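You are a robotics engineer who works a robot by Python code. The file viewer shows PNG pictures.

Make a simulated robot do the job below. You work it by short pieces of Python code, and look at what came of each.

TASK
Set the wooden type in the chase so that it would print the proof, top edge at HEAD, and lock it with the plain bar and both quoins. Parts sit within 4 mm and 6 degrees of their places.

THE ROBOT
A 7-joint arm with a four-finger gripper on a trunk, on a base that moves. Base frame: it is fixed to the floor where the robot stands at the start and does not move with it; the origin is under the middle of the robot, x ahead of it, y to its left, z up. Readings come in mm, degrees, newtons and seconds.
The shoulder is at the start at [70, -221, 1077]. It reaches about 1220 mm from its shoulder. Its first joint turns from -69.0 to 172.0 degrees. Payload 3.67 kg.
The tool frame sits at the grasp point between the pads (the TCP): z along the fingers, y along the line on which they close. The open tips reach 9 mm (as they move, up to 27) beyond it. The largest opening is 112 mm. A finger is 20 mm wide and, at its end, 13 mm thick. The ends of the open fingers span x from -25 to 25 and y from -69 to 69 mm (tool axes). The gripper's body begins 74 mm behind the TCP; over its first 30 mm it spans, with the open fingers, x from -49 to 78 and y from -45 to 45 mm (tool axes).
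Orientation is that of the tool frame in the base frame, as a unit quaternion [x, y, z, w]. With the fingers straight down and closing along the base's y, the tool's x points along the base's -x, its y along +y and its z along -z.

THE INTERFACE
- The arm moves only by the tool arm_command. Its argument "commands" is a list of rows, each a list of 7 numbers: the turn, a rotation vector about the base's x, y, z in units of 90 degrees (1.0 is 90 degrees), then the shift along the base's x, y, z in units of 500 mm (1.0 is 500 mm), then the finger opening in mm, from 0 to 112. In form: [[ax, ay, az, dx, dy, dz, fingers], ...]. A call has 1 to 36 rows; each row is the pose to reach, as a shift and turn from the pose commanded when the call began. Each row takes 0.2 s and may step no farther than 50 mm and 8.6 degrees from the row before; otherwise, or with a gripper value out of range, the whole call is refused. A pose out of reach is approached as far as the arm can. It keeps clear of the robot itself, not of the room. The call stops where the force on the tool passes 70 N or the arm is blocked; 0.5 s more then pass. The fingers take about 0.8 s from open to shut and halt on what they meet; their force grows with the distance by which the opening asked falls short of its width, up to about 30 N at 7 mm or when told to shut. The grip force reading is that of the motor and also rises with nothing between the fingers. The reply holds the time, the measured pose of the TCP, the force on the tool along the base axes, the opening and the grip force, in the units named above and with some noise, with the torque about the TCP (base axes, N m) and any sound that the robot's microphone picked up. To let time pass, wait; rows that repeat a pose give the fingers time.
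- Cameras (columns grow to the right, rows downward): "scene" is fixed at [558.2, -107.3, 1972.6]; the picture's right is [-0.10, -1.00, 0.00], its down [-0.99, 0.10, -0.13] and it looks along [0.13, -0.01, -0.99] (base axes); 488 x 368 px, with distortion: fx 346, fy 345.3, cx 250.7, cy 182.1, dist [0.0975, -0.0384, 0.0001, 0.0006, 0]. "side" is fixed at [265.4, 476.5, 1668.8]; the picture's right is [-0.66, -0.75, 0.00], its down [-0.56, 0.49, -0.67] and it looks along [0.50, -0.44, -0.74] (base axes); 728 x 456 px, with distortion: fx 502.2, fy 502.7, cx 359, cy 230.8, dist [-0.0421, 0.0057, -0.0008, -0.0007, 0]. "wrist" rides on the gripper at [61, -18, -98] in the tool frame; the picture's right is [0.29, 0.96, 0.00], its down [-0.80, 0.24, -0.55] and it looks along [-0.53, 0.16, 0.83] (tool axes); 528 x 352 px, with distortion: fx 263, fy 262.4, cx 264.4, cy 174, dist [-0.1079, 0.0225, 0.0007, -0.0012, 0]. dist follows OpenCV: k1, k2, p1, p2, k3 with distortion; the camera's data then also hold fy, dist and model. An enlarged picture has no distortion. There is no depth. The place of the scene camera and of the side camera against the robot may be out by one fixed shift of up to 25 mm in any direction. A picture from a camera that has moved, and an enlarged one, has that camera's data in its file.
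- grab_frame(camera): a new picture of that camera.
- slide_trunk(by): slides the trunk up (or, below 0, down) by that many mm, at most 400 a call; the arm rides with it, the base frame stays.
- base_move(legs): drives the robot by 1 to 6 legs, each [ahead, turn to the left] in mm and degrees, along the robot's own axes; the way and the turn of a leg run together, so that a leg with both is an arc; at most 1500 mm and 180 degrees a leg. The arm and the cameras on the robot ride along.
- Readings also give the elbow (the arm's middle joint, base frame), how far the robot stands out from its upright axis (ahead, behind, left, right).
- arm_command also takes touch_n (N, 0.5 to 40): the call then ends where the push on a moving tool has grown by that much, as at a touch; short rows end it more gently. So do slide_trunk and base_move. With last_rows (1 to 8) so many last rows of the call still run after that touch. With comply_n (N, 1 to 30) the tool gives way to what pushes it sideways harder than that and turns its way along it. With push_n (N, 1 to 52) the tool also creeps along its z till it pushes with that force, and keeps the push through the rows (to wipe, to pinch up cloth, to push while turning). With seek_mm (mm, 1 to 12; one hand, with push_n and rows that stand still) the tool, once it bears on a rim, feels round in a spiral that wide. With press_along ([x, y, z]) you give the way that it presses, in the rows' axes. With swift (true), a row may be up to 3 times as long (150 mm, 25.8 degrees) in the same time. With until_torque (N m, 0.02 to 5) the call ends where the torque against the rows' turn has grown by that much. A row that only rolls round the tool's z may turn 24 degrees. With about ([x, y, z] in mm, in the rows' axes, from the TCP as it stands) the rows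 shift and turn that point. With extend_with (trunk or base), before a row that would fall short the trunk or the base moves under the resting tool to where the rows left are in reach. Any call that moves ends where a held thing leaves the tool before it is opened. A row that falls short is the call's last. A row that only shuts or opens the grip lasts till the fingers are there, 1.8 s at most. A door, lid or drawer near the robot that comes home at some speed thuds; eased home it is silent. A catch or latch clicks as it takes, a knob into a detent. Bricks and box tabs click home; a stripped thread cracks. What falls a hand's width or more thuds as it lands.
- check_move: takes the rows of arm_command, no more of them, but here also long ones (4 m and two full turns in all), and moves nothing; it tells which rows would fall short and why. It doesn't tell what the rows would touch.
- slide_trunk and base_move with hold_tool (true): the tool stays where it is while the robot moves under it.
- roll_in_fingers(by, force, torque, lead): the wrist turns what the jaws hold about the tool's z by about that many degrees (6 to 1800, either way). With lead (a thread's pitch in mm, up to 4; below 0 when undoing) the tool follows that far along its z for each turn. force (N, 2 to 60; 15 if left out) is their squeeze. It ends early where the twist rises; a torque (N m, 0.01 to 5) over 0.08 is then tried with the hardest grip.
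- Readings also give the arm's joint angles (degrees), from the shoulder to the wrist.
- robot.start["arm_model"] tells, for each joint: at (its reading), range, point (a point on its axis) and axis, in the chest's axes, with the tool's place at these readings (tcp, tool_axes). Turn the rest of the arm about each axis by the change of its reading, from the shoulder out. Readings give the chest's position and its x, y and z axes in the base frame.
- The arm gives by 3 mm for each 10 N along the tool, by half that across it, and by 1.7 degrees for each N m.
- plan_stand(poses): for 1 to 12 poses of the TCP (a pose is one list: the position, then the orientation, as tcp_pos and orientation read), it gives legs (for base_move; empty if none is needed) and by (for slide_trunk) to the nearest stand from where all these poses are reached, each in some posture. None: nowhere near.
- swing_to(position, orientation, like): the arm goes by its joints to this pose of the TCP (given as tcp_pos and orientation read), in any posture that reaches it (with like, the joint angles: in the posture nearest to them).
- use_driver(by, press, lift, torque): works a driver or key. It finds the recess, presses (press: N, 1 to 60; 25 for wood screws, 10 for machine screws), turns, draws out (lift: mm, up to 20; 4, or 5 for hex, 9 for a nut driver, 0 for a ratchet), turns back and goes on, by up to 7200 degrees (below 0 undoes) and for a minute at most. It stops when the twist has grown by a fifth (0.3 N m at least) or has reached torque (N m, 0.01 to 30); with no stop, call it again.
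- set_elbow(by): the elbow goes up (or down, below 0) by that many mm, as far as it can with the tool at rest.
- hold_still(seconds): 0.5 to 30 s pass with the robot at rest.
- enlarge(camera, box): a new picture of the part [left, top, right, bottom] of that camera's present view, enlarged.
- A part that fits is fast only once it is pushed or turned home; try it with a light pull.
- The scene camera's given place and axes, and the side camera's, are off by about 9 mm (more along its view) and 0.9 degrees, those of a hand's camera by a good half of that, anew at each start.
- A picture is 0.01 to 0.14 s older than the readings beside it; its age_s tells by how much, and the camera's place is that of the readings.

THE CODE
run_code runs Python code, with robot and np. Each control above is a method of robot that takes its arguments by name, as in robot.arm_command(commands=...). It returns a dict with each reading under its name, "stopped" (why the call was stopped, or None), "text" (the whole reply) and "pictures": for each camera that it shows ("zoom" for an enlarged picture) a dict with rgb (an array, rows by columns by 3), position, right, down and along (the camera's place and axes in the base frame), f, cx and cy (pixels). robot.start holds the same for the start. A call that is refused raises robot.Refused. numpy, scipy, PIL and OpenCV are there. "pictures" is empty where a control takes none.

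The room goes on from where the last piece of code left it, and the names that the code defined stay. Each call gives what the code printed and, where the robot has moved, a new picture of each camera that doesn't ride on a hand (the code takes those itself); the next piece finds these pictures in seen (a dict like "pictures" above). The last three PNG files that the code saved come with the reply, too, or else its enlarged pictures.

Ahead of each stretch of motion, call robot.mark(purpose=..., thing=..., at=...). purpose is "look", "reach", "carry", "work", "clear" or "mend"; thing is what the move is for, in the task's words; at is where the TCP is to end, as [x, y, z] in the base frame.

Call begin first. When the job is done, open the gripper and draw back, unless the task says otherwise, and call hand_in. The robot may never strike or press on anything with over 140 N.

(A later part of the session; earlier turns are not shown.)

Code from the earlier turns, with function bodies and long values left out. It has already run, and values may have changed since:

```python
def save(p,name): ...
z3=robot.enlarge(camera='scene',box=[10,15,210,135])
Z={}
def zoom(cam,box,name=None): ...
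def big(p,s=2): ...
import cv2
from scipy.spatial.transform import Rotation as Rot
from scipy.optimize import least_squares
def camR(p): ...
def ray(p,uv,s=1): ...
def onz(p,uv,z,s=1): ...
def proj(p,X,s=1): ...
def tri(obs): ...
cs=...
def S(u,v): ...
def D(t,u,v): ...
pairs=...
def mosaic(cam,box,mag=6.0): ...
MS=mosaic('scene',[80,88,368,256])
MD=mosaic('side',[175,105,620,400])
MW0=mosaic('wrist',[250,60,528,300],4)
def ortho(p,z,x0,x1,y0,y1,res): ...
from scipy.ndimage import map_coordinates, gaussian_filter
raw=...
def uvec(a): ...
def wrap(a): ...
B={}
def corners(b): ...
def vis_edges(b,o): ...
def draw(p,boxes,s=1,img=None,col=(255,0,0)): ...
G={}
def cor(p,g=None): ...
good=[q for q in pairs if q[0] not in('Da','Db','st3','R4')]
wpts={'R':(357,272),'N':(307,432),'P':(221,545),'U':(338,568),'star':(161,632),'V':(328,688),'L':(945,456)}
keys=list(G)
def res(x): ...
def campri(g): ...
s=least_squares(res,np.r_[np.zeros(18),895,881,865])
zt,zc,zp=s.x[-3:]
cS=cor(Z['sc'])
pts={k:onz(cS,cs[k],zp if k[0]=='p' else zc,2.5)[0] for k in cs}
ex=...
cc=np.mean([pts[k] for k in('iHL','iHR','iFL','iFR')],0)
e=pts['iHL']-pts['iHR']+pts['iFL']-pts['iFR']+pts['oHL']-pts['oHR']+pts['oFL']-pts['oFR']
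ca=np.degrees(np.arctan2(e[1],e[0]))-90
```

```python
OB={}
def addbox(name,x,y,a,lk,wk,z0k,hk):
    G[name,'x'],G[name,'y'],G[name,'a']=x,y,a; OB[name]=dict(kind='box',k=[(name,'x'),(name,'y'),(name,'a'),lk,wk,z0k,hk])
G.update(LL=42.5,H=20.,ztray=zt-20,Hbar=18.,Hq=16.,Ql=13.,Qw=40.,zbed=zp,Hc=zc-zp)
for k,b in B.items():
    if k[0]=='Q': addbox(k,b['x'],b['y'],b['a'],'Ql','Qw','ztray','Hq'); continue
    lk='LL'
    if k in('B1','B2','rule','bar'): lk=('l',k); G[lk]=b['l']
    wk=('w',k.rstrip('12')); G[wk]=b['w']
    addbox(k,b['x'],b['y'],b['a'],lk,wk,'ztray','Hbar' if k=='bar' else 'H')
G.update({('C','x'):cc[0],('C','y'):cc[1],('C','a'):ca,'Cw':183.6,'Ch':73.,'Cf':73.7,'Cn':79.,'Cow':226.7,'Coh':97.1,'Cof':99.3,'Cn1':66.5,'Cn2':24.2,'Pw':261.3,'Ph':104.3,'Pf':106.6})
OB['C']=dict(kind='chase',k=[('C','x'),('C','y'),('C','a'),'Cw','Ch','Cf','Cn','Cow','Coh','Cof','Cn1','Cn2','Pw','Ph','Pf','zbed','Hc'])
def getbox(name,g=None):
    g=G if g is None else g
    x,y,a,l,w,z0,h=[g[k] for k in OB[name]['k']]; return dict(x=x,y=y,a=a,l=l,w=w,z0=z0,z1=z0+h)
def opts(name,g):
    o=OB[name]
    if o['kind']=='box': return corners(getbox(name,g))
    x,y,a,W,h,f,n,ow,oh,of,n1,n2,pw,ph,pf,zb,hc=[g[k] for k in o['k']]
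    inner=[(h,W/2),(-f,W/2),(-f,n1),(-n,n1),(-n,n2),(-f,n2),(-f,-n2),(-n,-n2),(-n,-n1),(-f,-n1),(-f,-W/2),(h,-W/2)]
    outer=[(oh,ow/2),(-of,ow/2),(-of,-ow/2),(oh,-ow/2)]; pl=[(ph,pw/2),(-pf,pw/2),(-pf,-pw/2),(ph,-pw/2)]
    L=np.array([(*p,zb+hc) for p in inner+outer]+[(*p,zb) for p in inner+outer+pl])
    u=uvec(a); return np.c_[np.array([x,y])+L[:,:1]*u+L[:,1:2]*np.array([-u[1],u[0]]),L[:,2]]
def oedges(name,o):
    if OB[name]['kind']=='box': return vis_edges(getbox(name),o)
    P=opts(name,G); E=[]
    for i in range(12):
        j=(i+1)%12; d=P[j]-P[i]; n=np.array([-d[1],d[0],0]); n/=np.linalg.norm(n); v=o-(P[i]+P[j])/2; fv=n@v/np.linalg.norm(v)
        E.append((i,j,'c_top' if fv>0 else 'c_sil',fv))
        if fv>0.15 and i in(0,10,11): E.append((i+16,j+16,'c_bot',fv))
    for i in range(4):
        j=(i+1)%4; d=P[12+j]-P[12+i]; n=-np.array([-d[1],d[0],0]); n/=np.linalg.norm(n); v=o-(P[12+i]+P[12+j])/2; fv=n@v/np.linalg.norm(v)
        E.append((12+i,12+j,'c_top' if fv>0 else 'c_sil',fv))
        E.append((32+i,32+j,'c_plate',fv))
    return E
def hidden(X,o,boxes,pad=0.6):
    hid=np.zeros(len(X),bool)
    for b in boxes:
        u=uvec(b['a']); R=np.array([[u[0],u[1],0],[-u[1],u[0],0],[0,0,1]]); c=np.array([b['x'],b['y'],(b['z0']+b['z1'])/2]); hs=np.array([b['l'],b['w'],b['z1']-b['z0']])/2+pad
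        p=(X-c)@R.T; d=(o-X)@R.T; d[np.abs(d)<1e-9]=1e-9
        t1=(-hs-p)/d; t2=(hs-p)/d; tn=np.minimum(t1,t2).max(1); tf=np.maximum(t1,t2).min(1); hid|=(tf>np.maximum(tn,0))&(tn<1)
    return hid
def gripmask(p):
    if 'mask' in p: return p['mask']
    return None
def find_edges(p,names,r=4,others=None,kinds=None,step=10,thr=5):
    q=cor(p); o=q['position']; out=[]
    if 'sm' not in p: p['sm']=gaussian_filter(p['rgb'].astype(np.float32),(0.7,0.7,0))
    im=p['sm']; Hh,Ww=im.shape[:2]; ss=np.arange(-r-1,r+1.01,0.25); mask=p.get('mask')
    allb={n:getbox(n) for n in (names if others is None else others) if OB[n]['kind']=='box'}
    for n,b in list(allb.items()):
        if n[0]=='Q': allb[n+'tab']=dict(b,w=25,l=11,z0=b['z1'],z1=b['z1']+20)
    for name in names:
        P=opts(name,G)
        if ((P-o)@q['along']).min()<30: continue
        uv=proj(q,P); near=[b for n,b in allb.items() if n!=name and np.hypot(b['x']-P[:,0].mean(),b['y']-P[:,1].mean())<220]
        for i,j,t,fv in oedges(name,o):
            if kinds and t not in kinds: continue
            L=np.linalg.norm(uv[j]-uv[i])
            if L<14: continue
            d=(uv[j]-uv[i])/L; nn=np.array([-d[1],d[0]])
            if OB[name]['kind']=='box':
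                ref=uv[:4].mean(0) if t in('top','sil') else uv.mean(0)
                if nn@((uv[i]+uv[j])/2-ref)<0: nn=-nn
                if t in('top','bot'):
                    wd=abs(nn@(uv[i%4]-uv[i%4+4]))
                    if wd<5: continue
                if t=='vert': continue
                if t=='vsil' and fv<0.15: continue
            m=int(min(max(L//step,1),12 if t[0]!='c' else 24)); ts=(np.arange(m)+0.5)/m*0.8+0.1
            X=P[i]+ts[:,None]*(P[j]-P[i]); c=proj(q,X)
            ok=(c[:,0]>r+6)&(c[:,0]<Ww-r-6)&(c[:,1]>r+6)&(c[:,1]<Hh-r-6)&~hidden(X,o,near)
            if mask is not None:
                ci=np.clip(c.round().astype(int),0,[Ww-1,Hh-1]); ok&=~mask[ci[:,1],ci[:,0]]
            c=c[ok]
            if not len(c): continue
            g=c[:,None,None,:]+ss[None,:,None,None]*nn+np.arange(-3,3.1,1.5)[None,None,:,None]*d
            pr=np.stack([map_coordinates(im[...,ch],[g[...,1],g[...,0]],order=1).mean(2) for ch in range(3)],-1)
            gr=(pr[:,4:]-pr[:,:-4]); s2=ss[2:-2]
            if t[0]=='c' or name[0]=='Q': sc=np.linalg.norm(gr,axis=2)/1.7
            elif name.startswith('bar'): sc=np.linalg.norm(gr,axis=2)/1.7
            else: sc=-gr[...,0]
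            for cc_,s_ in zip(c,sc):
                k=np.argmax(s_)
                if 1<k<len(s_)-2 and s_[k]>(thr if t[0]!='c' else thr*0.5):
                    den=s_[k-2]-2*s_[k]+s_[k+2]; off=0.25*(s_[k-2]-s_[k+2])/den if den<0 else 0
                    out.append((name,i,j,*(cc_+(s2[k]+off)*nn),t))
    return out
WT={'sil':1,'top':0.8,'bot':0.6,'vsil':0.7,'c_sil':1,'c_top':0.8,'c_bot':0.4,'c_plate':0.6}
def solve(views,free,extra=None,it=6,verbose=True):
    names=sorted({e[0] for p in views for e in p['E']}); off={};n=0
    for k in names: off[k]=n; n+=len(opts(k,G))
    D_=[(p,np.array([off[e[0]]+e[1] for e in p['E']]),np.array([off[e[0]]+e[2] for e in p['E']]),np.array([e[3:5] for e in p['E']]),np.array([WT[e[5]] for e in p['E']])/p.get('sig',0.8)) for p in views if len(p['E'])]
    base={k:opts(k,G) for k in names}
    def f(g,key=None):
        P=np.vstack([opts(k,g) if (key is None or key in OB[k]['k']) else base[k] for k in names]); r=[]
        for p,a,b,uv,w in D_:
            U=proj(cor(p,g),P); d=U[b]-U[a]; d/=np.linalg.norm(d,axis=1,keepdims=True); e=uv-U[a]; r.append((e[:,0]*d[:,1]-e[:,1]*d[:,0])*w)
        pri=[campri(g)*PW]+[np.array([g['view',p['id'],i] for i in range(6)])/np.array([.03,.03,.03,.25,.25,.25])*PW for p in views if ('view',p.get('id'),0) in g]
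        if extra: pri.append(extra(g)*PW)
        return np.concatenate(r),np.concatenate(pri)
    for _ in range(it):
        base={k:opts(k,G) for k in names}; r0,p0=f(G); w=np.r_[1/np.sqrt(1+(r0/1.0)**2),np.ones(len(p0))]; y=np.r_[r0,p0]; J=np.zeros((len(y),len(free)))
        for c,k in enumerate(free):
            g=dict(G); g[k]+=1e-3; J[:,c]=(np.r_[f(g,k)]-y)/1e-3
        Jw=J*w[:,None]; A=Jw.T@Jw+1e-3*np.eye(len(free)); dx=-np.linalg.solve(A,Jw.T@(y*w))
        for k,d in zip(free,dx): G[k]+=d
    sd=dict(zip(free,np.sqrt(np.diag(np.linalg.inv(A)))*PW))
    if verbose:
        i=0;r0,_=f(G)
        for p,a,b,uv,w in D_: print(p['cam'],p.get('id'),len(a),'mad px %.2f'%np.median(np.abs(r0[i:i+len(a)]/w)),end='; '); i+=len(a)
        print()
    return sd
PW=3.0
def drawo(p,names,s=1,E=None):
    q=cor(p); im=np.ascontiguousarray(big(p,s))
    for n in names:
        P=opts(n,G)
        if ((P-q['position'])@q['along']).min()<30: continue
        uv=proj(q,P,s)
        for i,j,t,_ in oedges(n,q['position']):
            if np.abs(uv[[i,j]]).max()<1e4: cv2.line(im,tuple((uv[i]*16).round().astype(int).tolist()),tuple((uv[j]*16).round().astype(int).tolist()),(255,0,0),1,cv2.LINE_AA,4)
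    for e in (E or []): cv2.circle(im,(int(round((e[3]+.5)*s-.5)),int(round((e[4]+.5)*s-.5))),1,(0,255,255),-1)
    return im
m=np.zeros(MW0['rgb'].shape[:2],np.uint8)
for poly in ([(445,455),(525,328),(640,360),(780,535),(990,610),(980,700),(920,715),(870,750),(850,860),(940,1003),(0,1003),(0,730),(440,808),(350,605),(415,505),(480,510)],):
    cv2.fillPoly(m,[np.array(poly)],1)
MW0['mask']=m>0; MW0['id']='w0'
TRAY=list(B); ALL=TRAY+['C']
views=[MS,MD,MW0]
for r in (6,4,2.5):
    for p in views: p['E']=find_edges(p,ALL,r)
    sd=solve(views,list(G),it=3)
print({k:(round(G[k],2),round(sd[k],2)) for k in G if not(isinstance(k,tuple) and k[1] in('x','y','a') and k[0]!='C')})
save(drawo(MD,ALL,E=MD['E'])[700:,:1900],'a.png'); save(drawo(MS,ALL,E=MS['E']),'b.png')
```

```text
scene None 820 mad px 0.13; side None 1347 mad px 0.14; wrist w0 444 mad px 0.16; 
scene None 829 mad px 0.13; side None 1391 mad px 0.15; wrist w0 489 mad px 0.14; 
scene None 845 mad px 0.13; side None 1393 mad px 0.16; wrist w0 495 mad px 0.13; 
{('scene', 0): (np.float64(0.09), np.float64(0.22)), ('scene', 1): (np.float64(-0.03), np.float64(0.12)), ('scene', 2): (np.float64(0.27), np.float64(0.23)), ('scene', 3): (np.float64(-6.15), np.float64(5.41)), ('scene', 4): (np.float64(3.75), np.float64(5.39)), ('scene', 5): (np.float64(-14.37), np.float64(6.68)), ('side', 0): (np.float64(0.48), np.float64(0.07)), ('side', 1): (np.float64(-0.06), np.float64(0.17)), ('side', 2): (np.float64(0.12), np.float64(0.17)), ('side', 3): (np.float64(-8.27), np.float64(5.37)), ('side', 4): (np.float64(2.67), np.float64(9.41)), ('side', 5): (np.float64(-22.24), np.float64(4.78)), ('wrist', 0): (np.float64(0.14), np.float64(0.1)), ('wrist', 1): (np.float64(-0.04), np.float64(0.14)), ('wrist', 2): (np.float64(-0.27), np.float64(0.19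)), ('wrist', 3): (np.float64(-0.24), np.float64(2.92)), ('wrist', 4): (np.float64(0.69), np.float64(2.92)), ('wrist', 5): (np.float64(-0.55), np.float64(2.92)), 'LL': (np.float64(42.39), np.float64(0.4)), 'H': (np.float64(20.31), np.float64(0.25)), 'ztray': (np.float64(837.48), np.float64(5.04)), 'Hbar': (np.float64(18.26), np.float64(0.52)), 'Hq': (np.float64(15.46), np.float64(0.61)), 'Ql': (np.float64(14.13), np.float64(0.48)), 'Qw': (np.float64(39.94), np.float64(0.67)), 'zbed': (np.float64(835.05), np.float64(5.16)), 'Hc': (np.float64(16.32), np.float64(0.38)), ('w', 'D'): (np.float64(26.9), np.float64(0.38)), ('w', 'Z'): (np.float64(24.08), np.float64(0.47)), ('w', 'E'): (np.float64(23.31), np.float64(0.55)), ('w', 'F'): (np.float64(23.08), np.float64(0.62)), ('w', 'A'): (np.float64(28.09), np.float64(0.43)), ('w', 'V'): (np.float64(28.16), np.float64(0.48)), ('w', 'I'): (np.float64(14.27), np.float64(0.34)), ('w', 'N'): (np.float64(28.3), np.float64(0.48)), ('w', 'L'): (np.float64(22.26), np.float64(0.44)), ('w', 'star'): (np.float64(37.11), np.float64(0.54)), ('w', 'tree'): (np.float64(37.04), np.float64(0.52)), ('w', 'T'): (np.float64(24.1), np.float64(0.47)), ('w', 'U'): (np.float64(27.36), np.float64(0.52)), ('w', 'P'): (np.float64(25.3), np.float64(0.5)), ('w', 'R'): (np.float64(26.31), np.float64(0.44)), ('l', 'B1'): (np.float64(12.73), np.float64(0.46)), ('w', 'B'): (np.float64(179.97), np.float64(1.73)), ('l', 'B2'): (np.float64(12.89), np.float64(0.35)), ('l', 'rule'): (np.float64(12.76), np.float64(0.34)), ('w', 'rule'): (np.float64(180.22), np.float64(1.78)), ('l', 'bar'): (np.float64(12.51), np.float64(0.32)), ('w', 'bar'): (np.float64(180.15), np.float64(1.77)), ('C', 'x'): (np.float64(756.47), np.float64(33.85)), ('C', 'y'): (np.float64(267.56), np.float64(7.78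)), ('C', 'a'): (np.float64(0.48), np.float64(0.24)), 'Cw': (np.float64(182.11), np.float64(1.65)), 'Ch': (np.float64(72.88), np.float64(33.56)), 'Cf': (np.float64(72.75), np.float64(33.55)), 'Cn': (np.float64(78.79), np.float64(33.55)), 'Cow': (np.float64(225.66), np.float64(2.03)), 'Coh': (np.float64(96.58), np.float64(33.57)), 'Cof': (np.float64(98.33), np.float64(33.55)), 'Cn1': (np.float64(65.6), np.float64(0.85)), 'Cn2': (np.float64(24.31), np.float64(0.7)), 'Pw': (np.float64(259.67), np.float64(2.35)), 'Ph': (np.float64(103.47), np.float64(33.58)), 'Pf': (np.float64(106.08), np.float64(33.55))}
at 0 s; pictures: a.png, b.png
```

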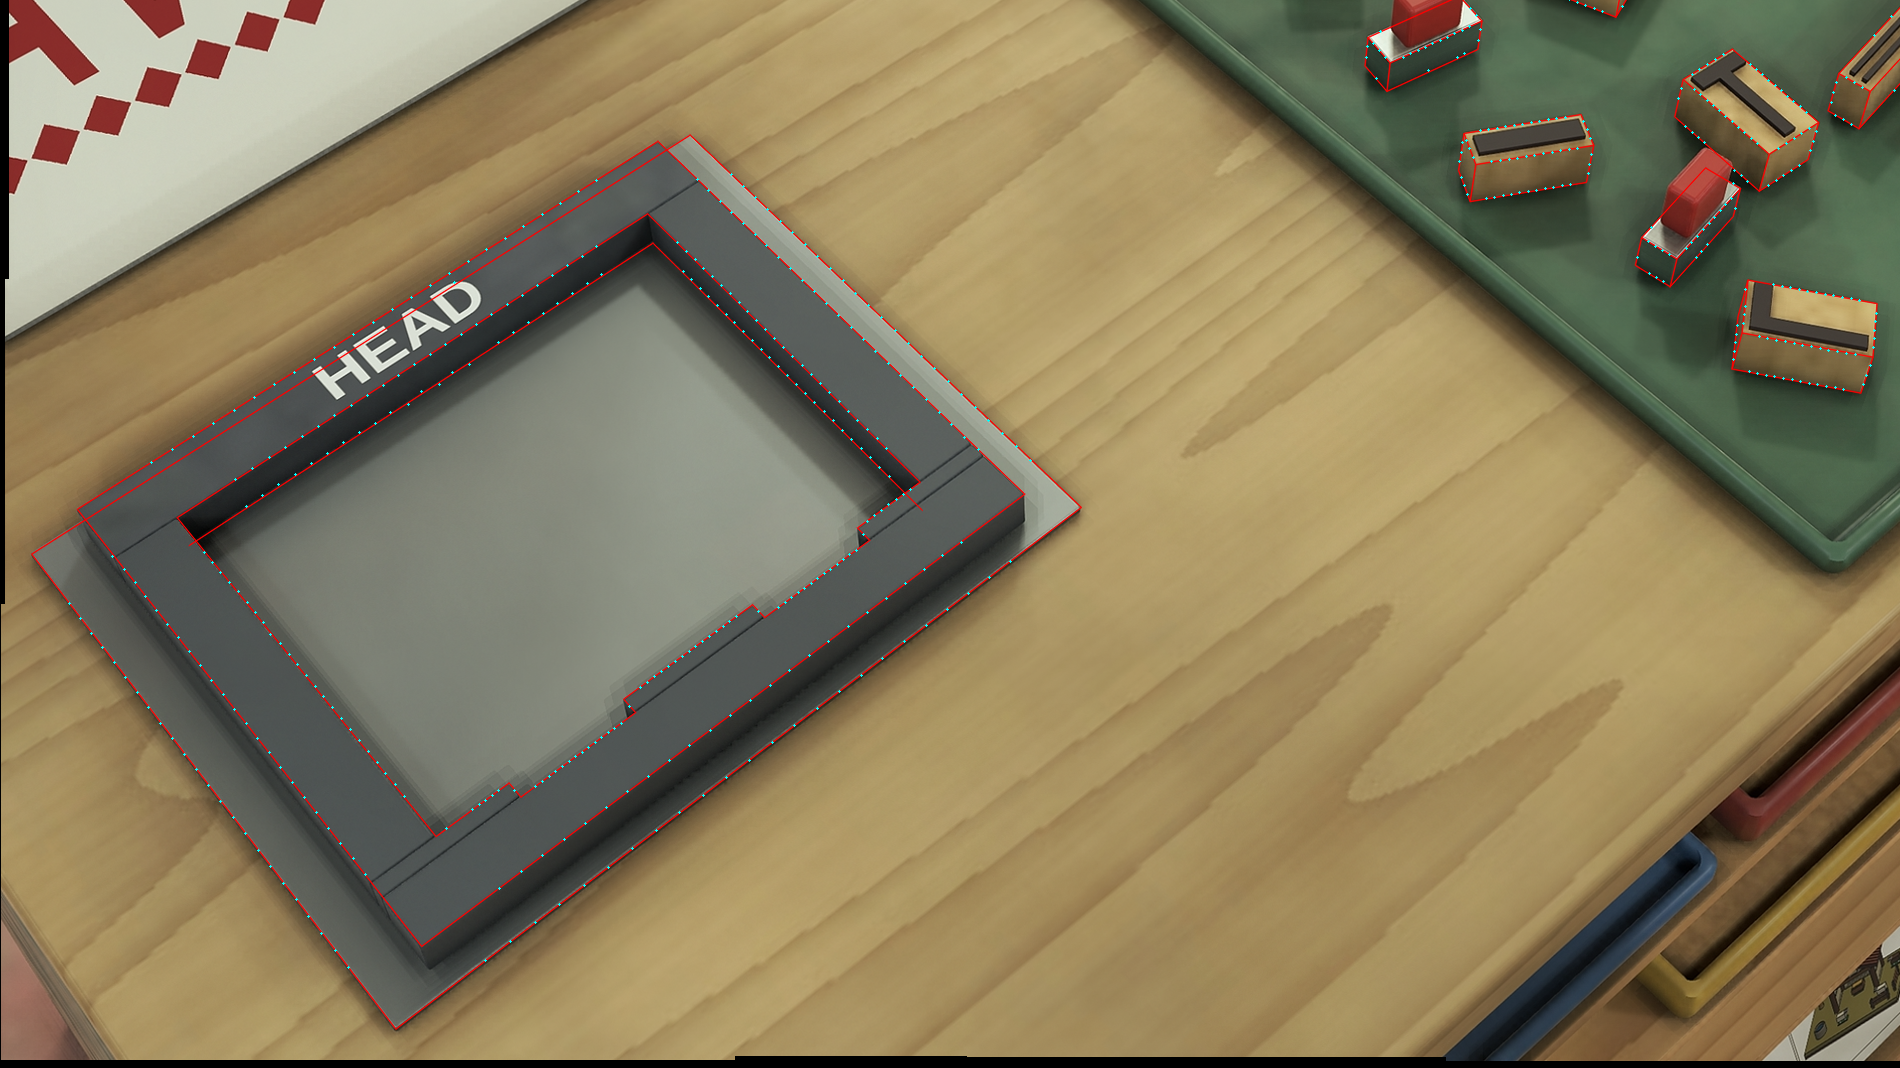

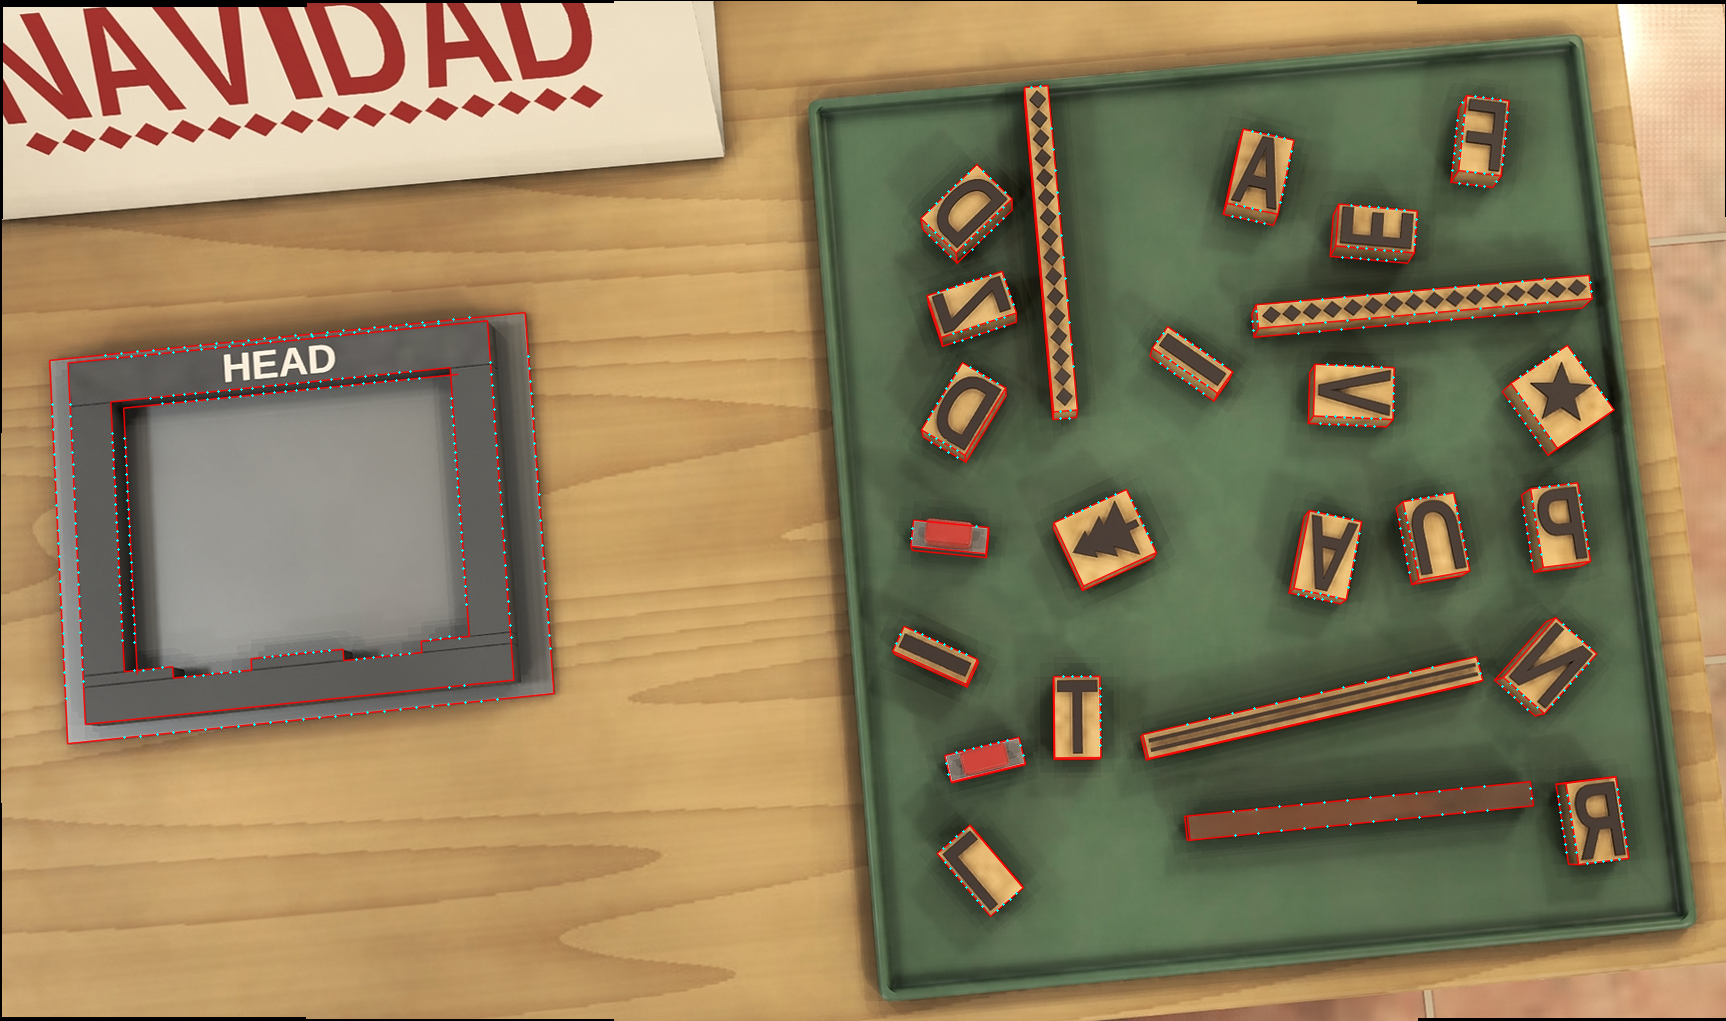

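```python
def patch(p,b,z,res=0.15,mar=3):
    q=cor(p); u=uvec(b['a']); v=np.array([-u[1],u[0]])
    a=np.arange(b['l']/2+mar,-b['l']/2-mar,-res); c=np.arange(b['w']/2+mar,-b['w']/2-mar,-res); A,C=np.meshgrid(a,c,indexing='ij')
    X=np.c_[b['x']+A.ravel()*u[0]+C.ravel()*v[0],b['y']+A.ravel()*u[1]+C.ravel()*v[1],np.full(A.size,z)]
    uv=proj(q,X).reshape(A.shape+(2,)).astype(np.float32); return cv2.remap(p['rgb'],uv[...,0],uv[...,1],cv2.INTER_CUBIC)
def stack(rows):
    w=max(r.shape[1] for r in rows); return np.vstack([np.pad(r,((0,4),(0,w-r.shape[1]),(0,0))) for r in rows])
zz=G['ztray']+G['H']+1.2
rows=[patch(MD,getbox('B1'),zz),np.hstack([patch(MD,getbox(k),zz,mar=0.5) for k in('tree','Z','I1','L','E','F','star')]),patch(MD,getbox('rule'),zz),np.hstack([patch(MD,getbox(k),zz,mar=0.5) for k in('D1','A2','D2','I2','V','A1','N')]),patch(MD,getbox('B2'),zz)]
save(stack(rows)[:,::-1].copy(),'a.png')
MP=mosaic('side',[45,65,315,302],4)
pc=proj(MP,Z['dp']['position']+1000*ray(Z['dp'],[(211,307),(863,38),(1029,438),(492,753)],1.7)).astype(np.float32)
Hm=cv2.getPerspectiveTransform(pc,np.float32([(0,0),(1500,0),(1500,1130),(0,1130)]))
save(cv2.warpPerspective(MP['rgb'],Hm,(1500,1130),flags=cv2.INTER_CUBIC),'b.png')
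for k,(a,b) in {'TL':((20,93),(211,307)),'TR':((420,60),(863,38)),'BR':((464,279),(1029,438)),'BL':((146,305),(492,753))}.items():
    zz3=z3['pictures']['zoom']; zz3['cam']='scene'; print(k,tri([(cor(zz3),a,1),(cor(Z['dp']),b,1.7)]))
```

```text
TL (array([1091.76,  440.53, 1097.59]), [np.float64(0.8352318635345855), np.float64(0.8352318635342223)])
TR (array([1088.74,   22.57, 1097.16]), [np.float64(0.02508755290753552), np.float64(0.025087552907536448)])
BR (array([936.68,  24.67, 840.25]), [np.float64(0.58910202552741), np.float64(0.5891020255271419)])
BL (array([940.58, 442.41, 838.37]), [np.float64(0.5705995477706637), np.float64(0.5705995477704702)])
at 0 s; pictures: a.png, b.png
```

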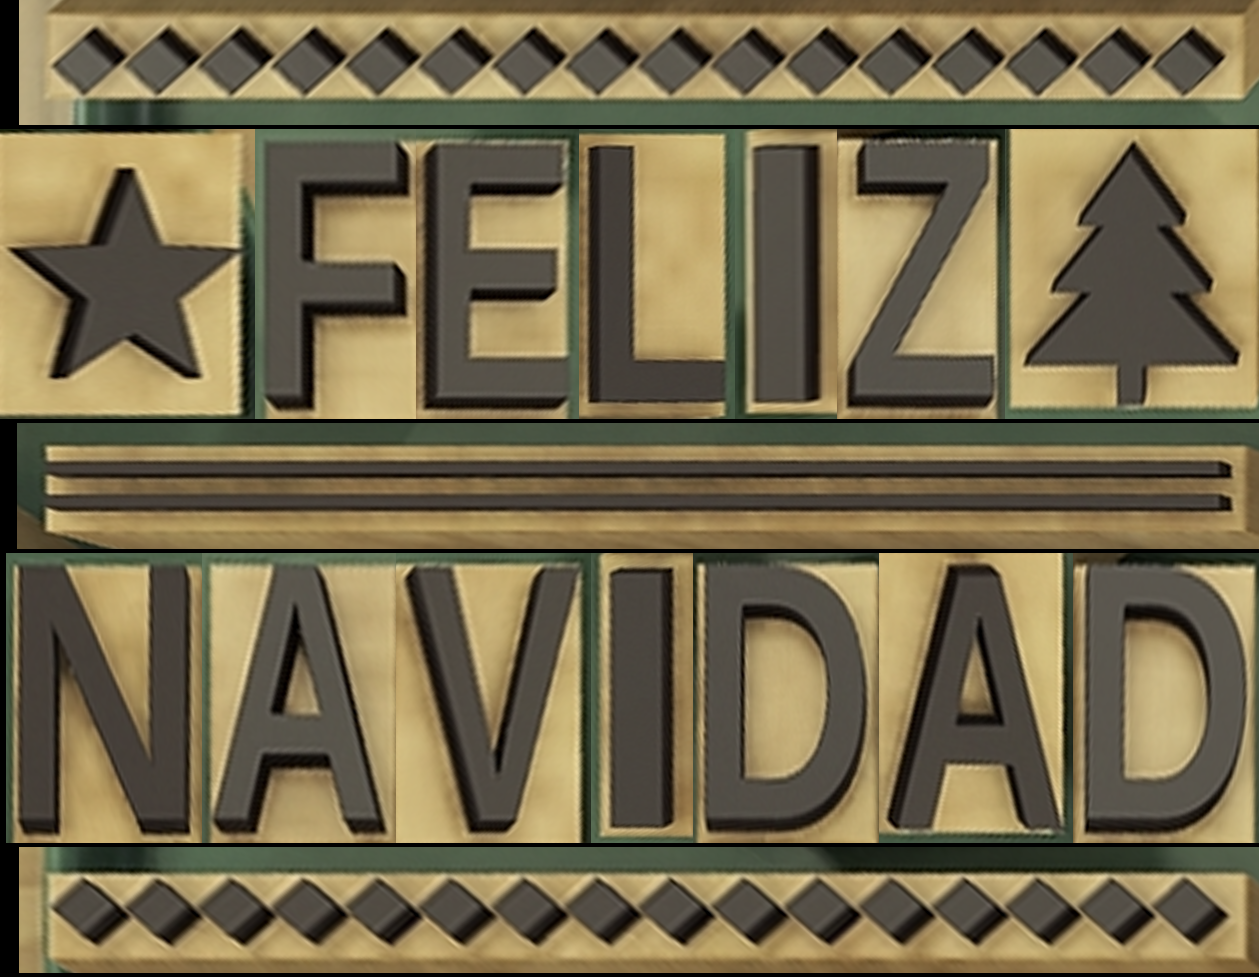

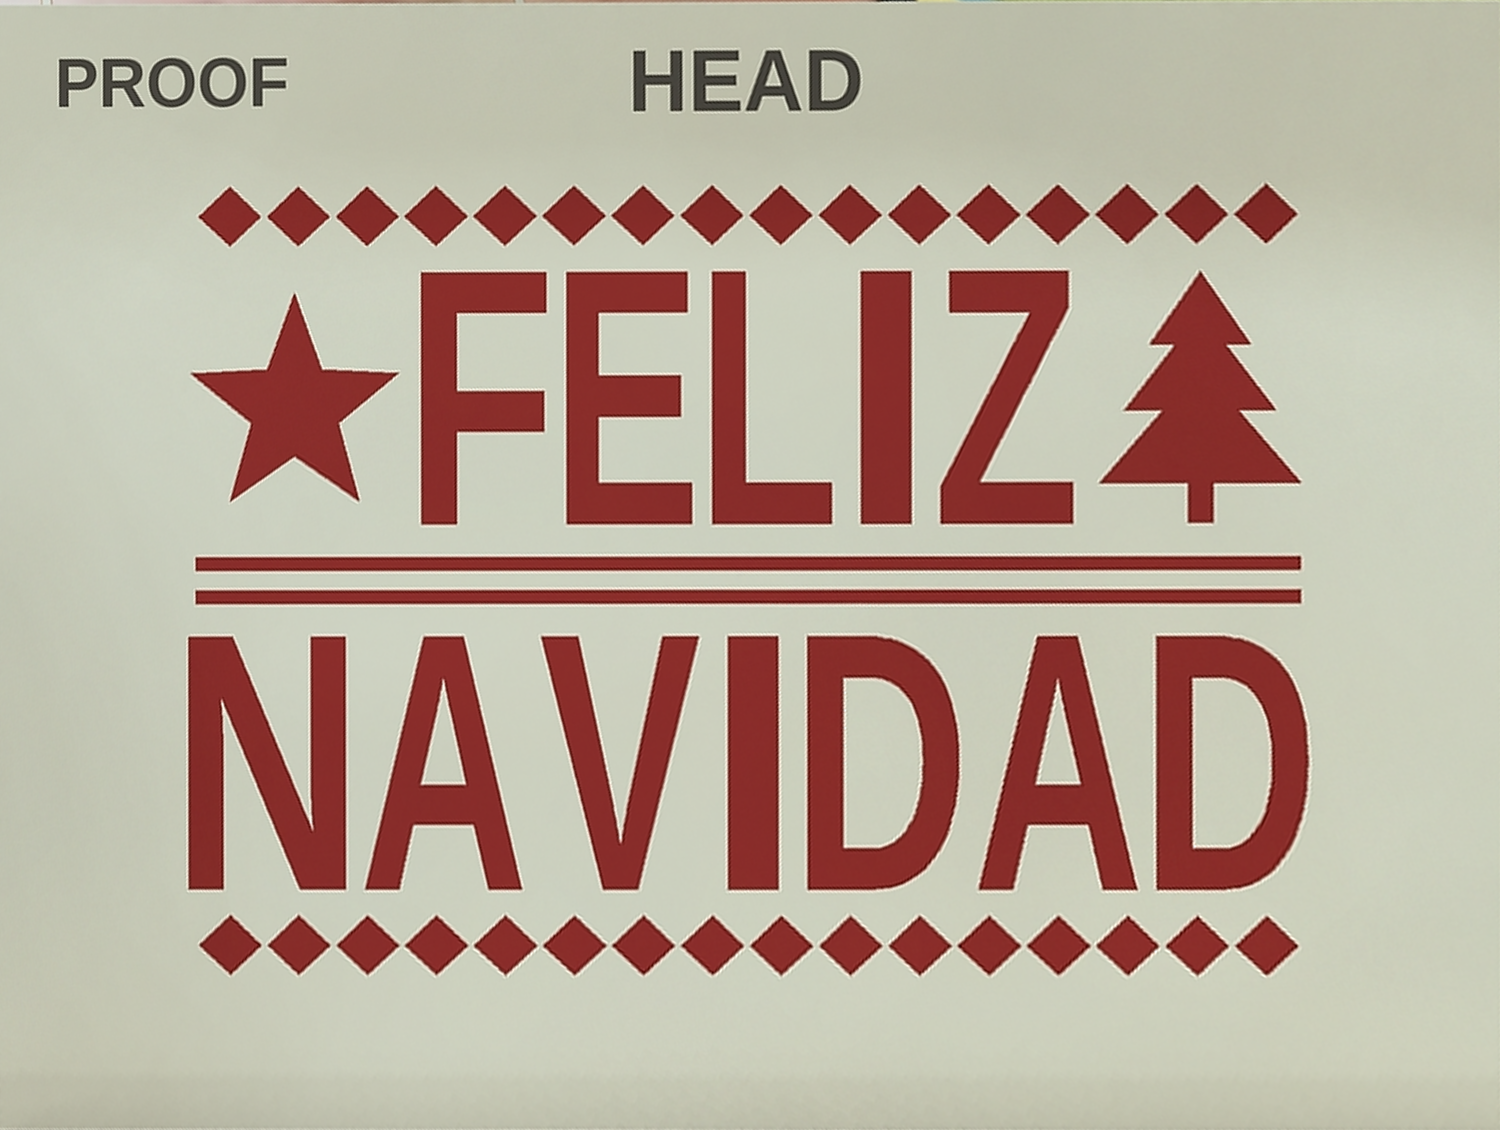

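```python
def rect(c,a,u0,u1,v0,v1):
    u=uvec(a);v=np.array([-u[1],u[0]]); c=np.array(c[:2],float)
    return np.array([c+u*i+v*j for i,j in((u1,v1),(u0,v1),(u0,v0),(u1,v0))])
def pdist(A,Bp):
    sep=-1e9
    for P,Q in((A,Bp),(Bp,A)):
        for i in range(4):
            d=P[(i+1)%4]-P[i]; n=np.array([d[1],-d[0]])/np.linalg.norm(d)
            if n@(P[i]-P.mean(0))<0: n=-n
            sep=max(sep,((Q-P[i])@n).min())
    if sep<=0: return sep
    best=1e9
    for P,Q in((A,Bp),(Bp,A)):
        for i in range(4):
            a,d=P[i],P[(i+1)%4]-P[i]; t=np.clip((Q-a)@d/(d@d),0,1); best=min(best,np.linalg.norm(Q-a-t[:,None]*d,axis=1).min())
    return best
def clearance(name,voff,opening,present):
    b=getbox(name); out=[]
    for s in(1,-1):
        for v0,v1 in((-25,-5),(5,25)):
            F=rect([b['x'],b['y']],b['a'],*sorted((s*opening/2,s*(opening/2+13))),voff+v0,voff+v1)
            for n in present:
                if n!=name: out.append((round(float(pdist(F,corners(getbox(n))[:4,:2])),1),n))
    return sorted(out)[:2]
pres=list(TRAY)
for k in('B1','B2','rule','bar'):
    print(k,[(v,clearance(k,v,21,pres)[0]) for v in(-60,-45,-30,-15,0,15,30,45,60)])
pres.remove('B1')
for k in('star','F','E','L','I1','I2','Z','tree','rule','N','A1','V','D1','A2','D2'):
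    if k!='rule':
        w=getbox(k)['w']; print(k,'left',clearance(k,-w/2+26.5,50,pres),'right',clearance(k,w/2-26.5,50,pres),'mid',clearance(k,0,50,pres))
    pres.remove(k)
save(big(MD['rgb'][1100:1300,1700:1950],4),'a.png'); save(big(MS['rgb'][880:1020,840:1000],6),'b.png')
```

```text
B1 [(-60, (0.4, 'D1')), (-45, (-5.0, 'D1')), (-30, (-0.6, 'D1')), (-15, (-5.0, 'D1')), (0, (-0.6, 'D1')), (15, (-2.0, 'Z')), (30, (0.0, 'Z')), (45, (-2.0, 'Z')), (60, (0.0, 'Z'))]
B2 [(-60, (7.2, 'star')), (-45, (8.1, 'star')), (-30, (8.0, 'E')), (-15, (3.7, 'E')), (0, (4.1, 'E')), (15, (3.7, 'E')), (30, (4.1, 'E')), (45, (5.2, 'V')), (60, (6.1, 'V'))]
rule [(-60, (16.3, 'N')), (-45, (27.7, 'A2')), (-30, (27.0, 'bar')), (-15, (25.0, 'bar')), (0, (23.1, 'bar')), (15, (21.2, 'bar')), (30, (19.3, 'bar')), (45, (17.3, 'bar')), (60, (16.5, 'bar'))]
bar [(-60, (23.3, 'R')), (-45, (30.7, 'rule')), (-30, (28.8, 'rule')), (-15, (26.9, 'rule')), (0, (24.9, 'rule')), (15, (23.0, 'rule')), (30, (21.1, 'rule')), (45, (19.1, 'rule')), (60, (17.2, 'rule'))]
star left [(2.6, 'B2'), (5.5, 'P')] right [(-1.8, 'P'), (10.3, 'B2')] mid [(1.8, 'P'), (6.4, 'B2')]
F left [(8.6, 'E'), (23.0, 'E')] right [(22.9, 'E'), (36.5, 'B2')] mid [(10.6, 'E'), (37.3, 'E')]
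E left [(10.6, 'A1'), (14.5, 'A1')] right [(-10.0, 'B2'), (1.4, 'B2')] mid [(4.6, 'B2'), (12.6, 'A1')]
L left [(-3.9, 'Q2'), (10.5, 'Q2')] right [(11.1, 'Q2'), (39.4, 'Q2')] mid [(3.1, 'Q2'), (24.4, 'Q2')]
I1 left [(29.7, 'B2'), (30.5, 'V')] right [(-3.3, 'B2'), (16.7, 'V')] mid [(11.5, 'B2'), (20.0, 'V')]
I2 left [(-6.3, 'Q2'), (17.3, 'Q2')] right [(3.4, 'Q1'), (23.5, 'T')] mid [(8.9, 'Q2'), (22.7, 'Q1')]
Z left [(1.9, 'D1'), (18.8, 'D1')] right [(-1.4, 'D2'), (21.9, 'D2')] mid [(9.6, 'D2'), (14.8, 'D1')]
tree left [(20.7, 'Q1'), (27.8, 'T')] right [(15.5, 'Q1'), (27.9, 'Q1')] mid [(16.8, 'Q1'), (33.2, 'Q1')]
N left [(-0.9, 'P'), (21.5, 'P')] right [(9.2, 'R'), (14.8, 'bar')] mid [(8.1, 'P'), (16.4, 'bar')]
A1 left [(33.1, 'B2'), (46.0, 'B2')] right [(25.4, 'B2'), (34.6, 'B2')] mid [(29.3, 'B2'), (39.0, 'B2')]
V left [(-3.1, 'B2'), (5.4, 'B2')] right [(17.9, 'U'), (21.5, 'B2')] mid [(9.2, 'B2'), (17.7, 'B2')]
D1 left [(52.3, 'D2'), (80.3, 'D2')] right [(31.1, 'D2'), (55.8, 'D2')] mid [(41.0, 'D2'), (67.9, 'D2')]
A2 left [(-3.9, 'U'), (25.2, 'U')] right [(21.0, 'U'), (43.1, 'U')] mid [(8.5, 'U'), (33.0, 'U')]
D2 left [(22.1, 'Q1'), (36.8, 'Q1')] right [(11.0, 'Q1'), (23.7, 'Q1')] mid [(16.5, 'Q1'), (29.2, 'Q1')]
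at 0 s; pictures: a.png, b.png
```

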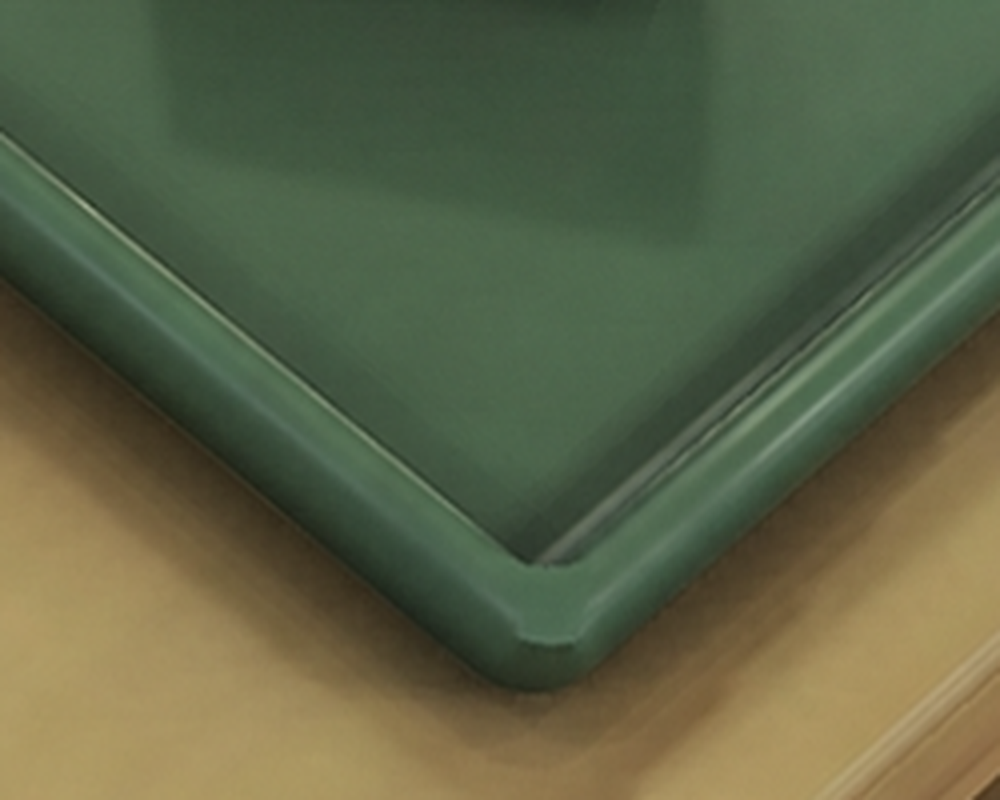

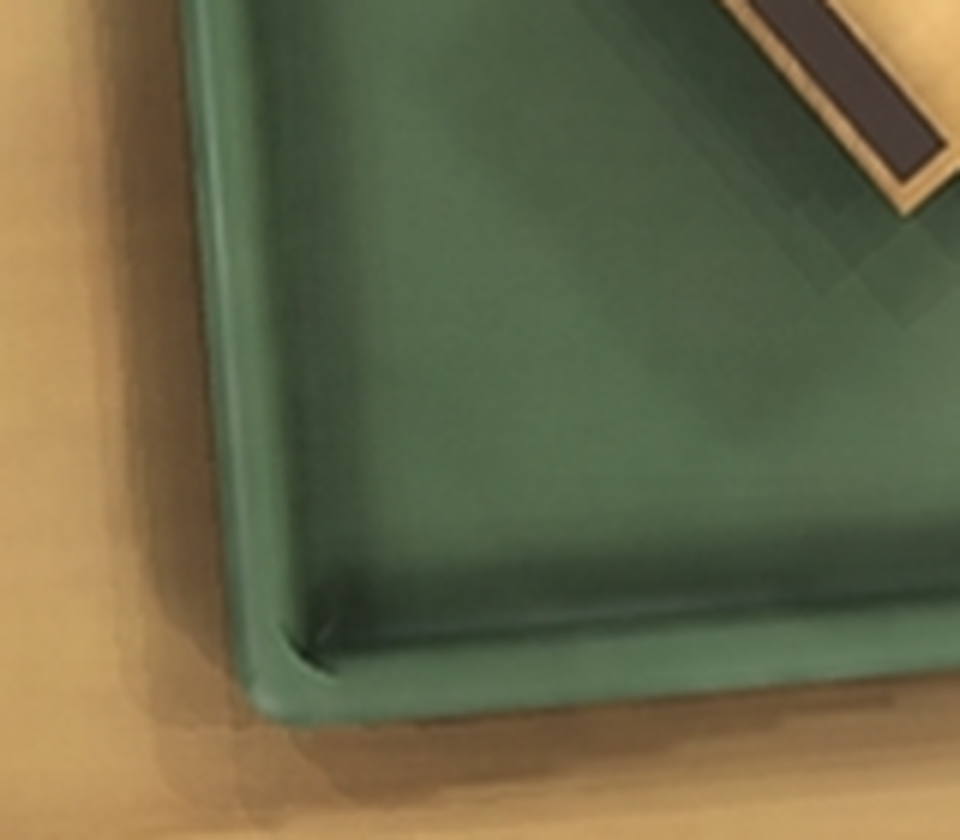

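```python
print('rim',tri([(cor(MD),(1836.2,1242),1),(cor(MS),(305/6+840,660/6+880),1)]),G['ztray'])
a=zoom('side',[630,0,728,100],'g1'); b=zoom('scene',[410,215,488,275],'g2')
save(big(a,1.7),'a.png'); save(big(b,2),'b.png')
c=zoom('wrist',[0,40,190,250],'g3'); save(big(c,2.2),'c.png')
def ori(psi,tilt=0):
    # tool x has heading psi; tilt>0 lowers the tool's +x side
    R=Rot.from_euler('z',psi,degrees=True)*Rot.from_matrix(np.diag([1,-1,-1.]))*Rot.from_euler('y',-tilt,degrees=True)
    return R
print(ori(180).as_quat(), ori(0,25).as_matrix())
P=[[*p,*ori(a,t).as_quat()] for p,a,t in(([865,-150,880],180,0),([760,180,880],270,22),([760,340,880],270,22),([760,-410,880],118,22),([900,-390,880],257,22),([540,-85,880],125,22),([690,-280,880],73,22),([700,-165,880],199,-22),([760,340,880],90,-22))]
r=robot.plan_stand(poses=P); print(r['text'])
```

```text
rim (array([479.62, -29.57, 843.95]), [np.float64(0.144722632935004), np.float64(0.1447226329350579)]) 837.4752050662257
[0. 1. 0. 0.] [[ 0.91  0.   -0.42]
 [ 0.   -1.   -0.  ]
 [-0.42  0.   -0.91]]
legs: [[75.0, 0.0]]
by: 0.0
at 0 s; pictures: scene, side, a.png, b.png, c.png
```

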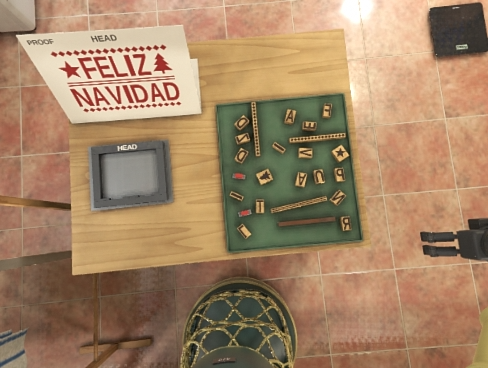

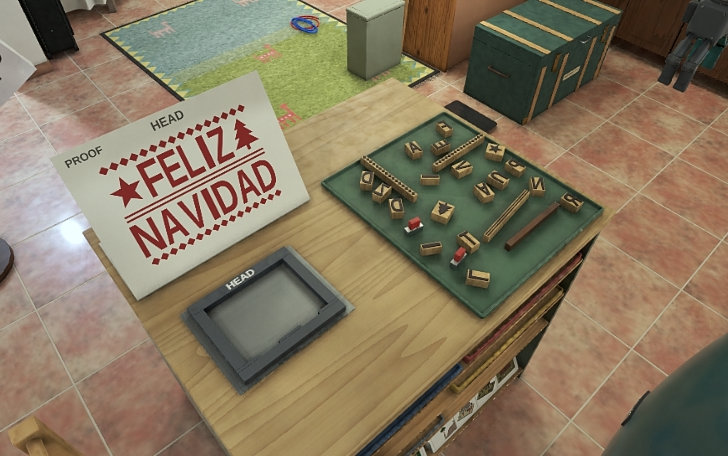

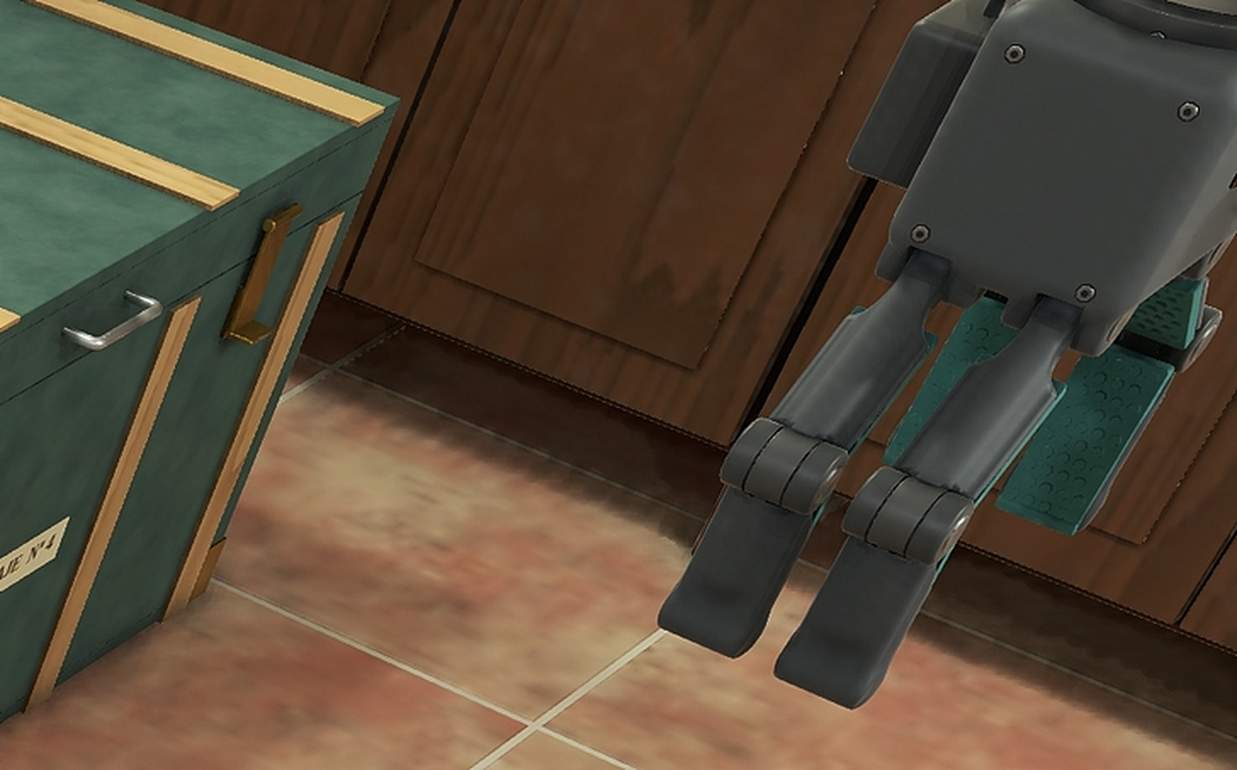

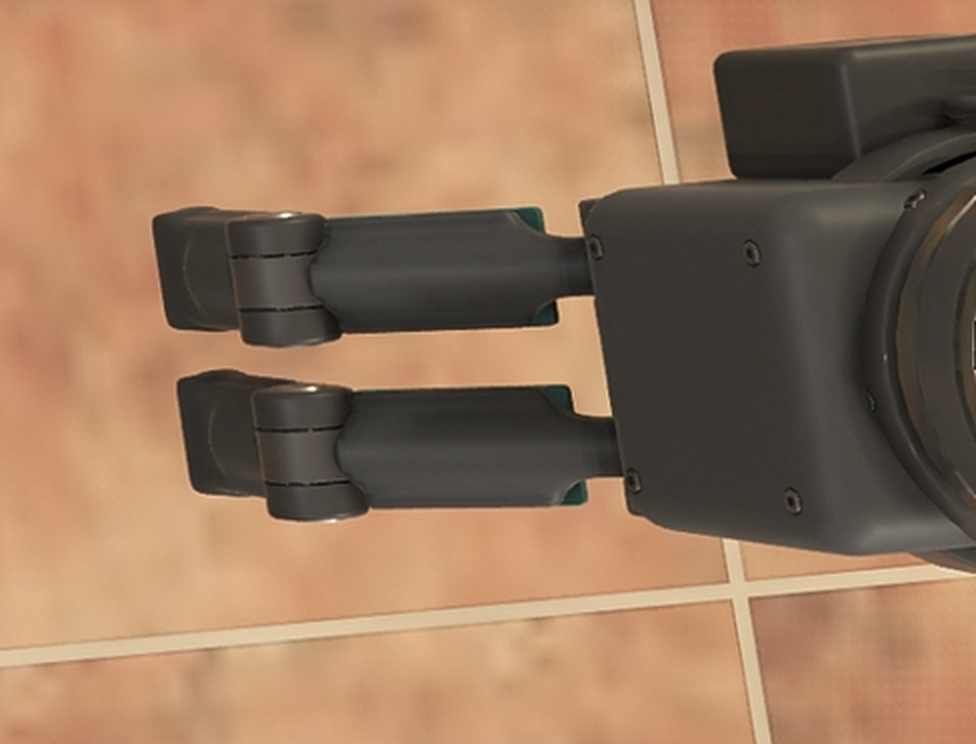

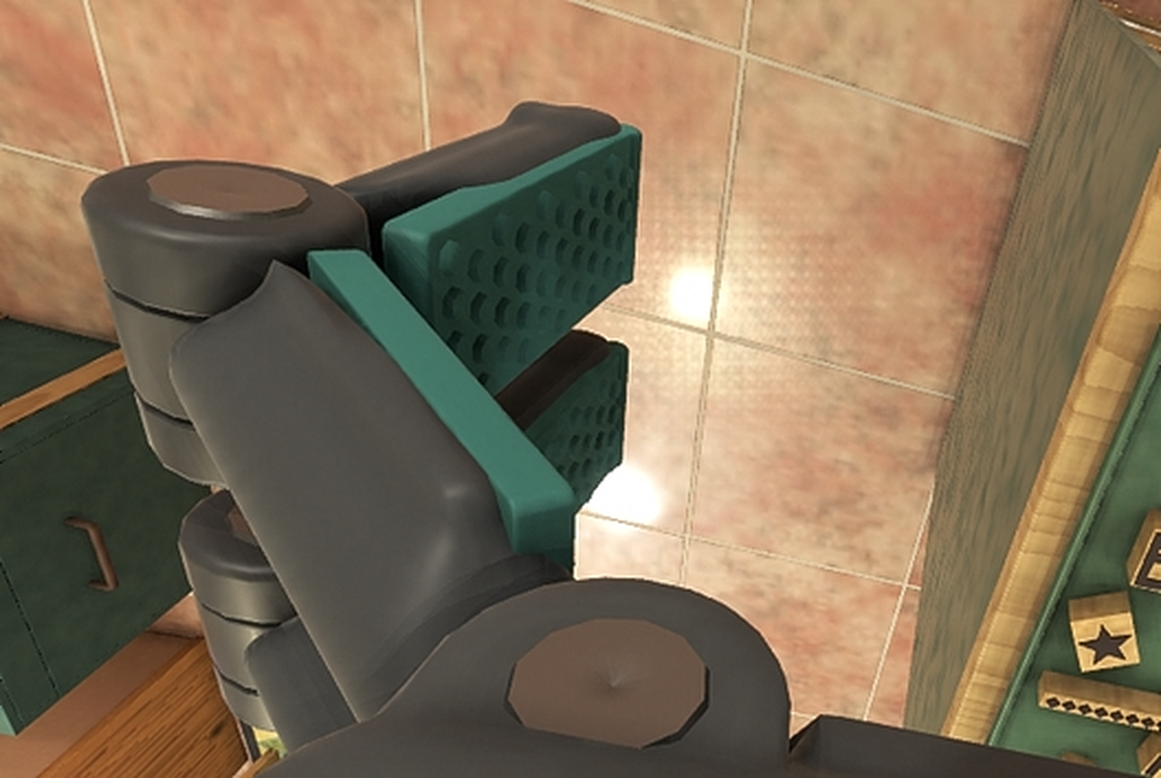

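```python
for p in P:
    r=robot.plan_stand(poses=[p]); print(np.array(p),r['text'].replace('\n',' '))
ST=robot.start
def pose(r=None):
    r=ST if r is None else r
    return np.array(r['tcp_pos'],float),Rot.from_quat(r['orientation'])
def psitilt(R):
    M=R.as_matrix(); return np.degrees(np.arctan2(M[1,0],M[0,0]))%360, np.degrees(np.arcsin(-M[2,0])), np.degrees(np.arcsin(M[2,1]))
def chk(wps):
    p0,R0=pose(); rows=[]
    for p,a,t in wps:
        rows.append([*((ori(a,t)*R0.inv()).as_rotvec()/(np.pi/2)),*((np.array(p)-p0)/500),50])
    r=robot.check_move(commands=[[float(x) for x in w] for w in rows]); return r
r=chk([([865,-150,950],180,0),([865,-150,880],180,0),([865,-150,930],180,0),([800,265,930],270,0),([800,265,875],270,0),([800,265,930],270,0),([760,-410,930],118,22),([760,-410,880],118,22)])
print(r['text']); print(r.keys())
```

```text
[ 865. -150.  880.    0.    1.    0.    0.] legs: [] by: 0.0
[760.   180.   880.    -0.69   0.69   0.13   0.13] legs: [] by: 0.0
[760.   340.   880.    -0.69   0.69   0.13   0.13] legs: [[75.0, 0.0]] by: 0.0
[ 760.   -410.    880.      0.51    0.84   -0.1     0.16] legs: [] by: 0.0
[ 900.   -390.    880.     -0.61    0.77    0.12    0.15] legs: [[75.0, 0.0]] by: 0.0
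[540.   -85.   880.     0.45   0.87  -0.09   0.17] legs: [] by: 0.0
[ 690.   -280.    880.      0.79    0.58   -0.15    0.11] legs: [] by: 0.0
[ 700.   -165.    880.     -0.16    0.97   -0.03   -0.19] legs: [] by: 0.0
[760.   340.   880.     0.69   0.69   0.13  -0.13] legs: [[75.0, 0.0]] by: 0.0
every row is in reach
dict_keys(['stopped', 'text', 'every row is in reach', 'pictures'])
at 0 s; pictures: scene, side
```

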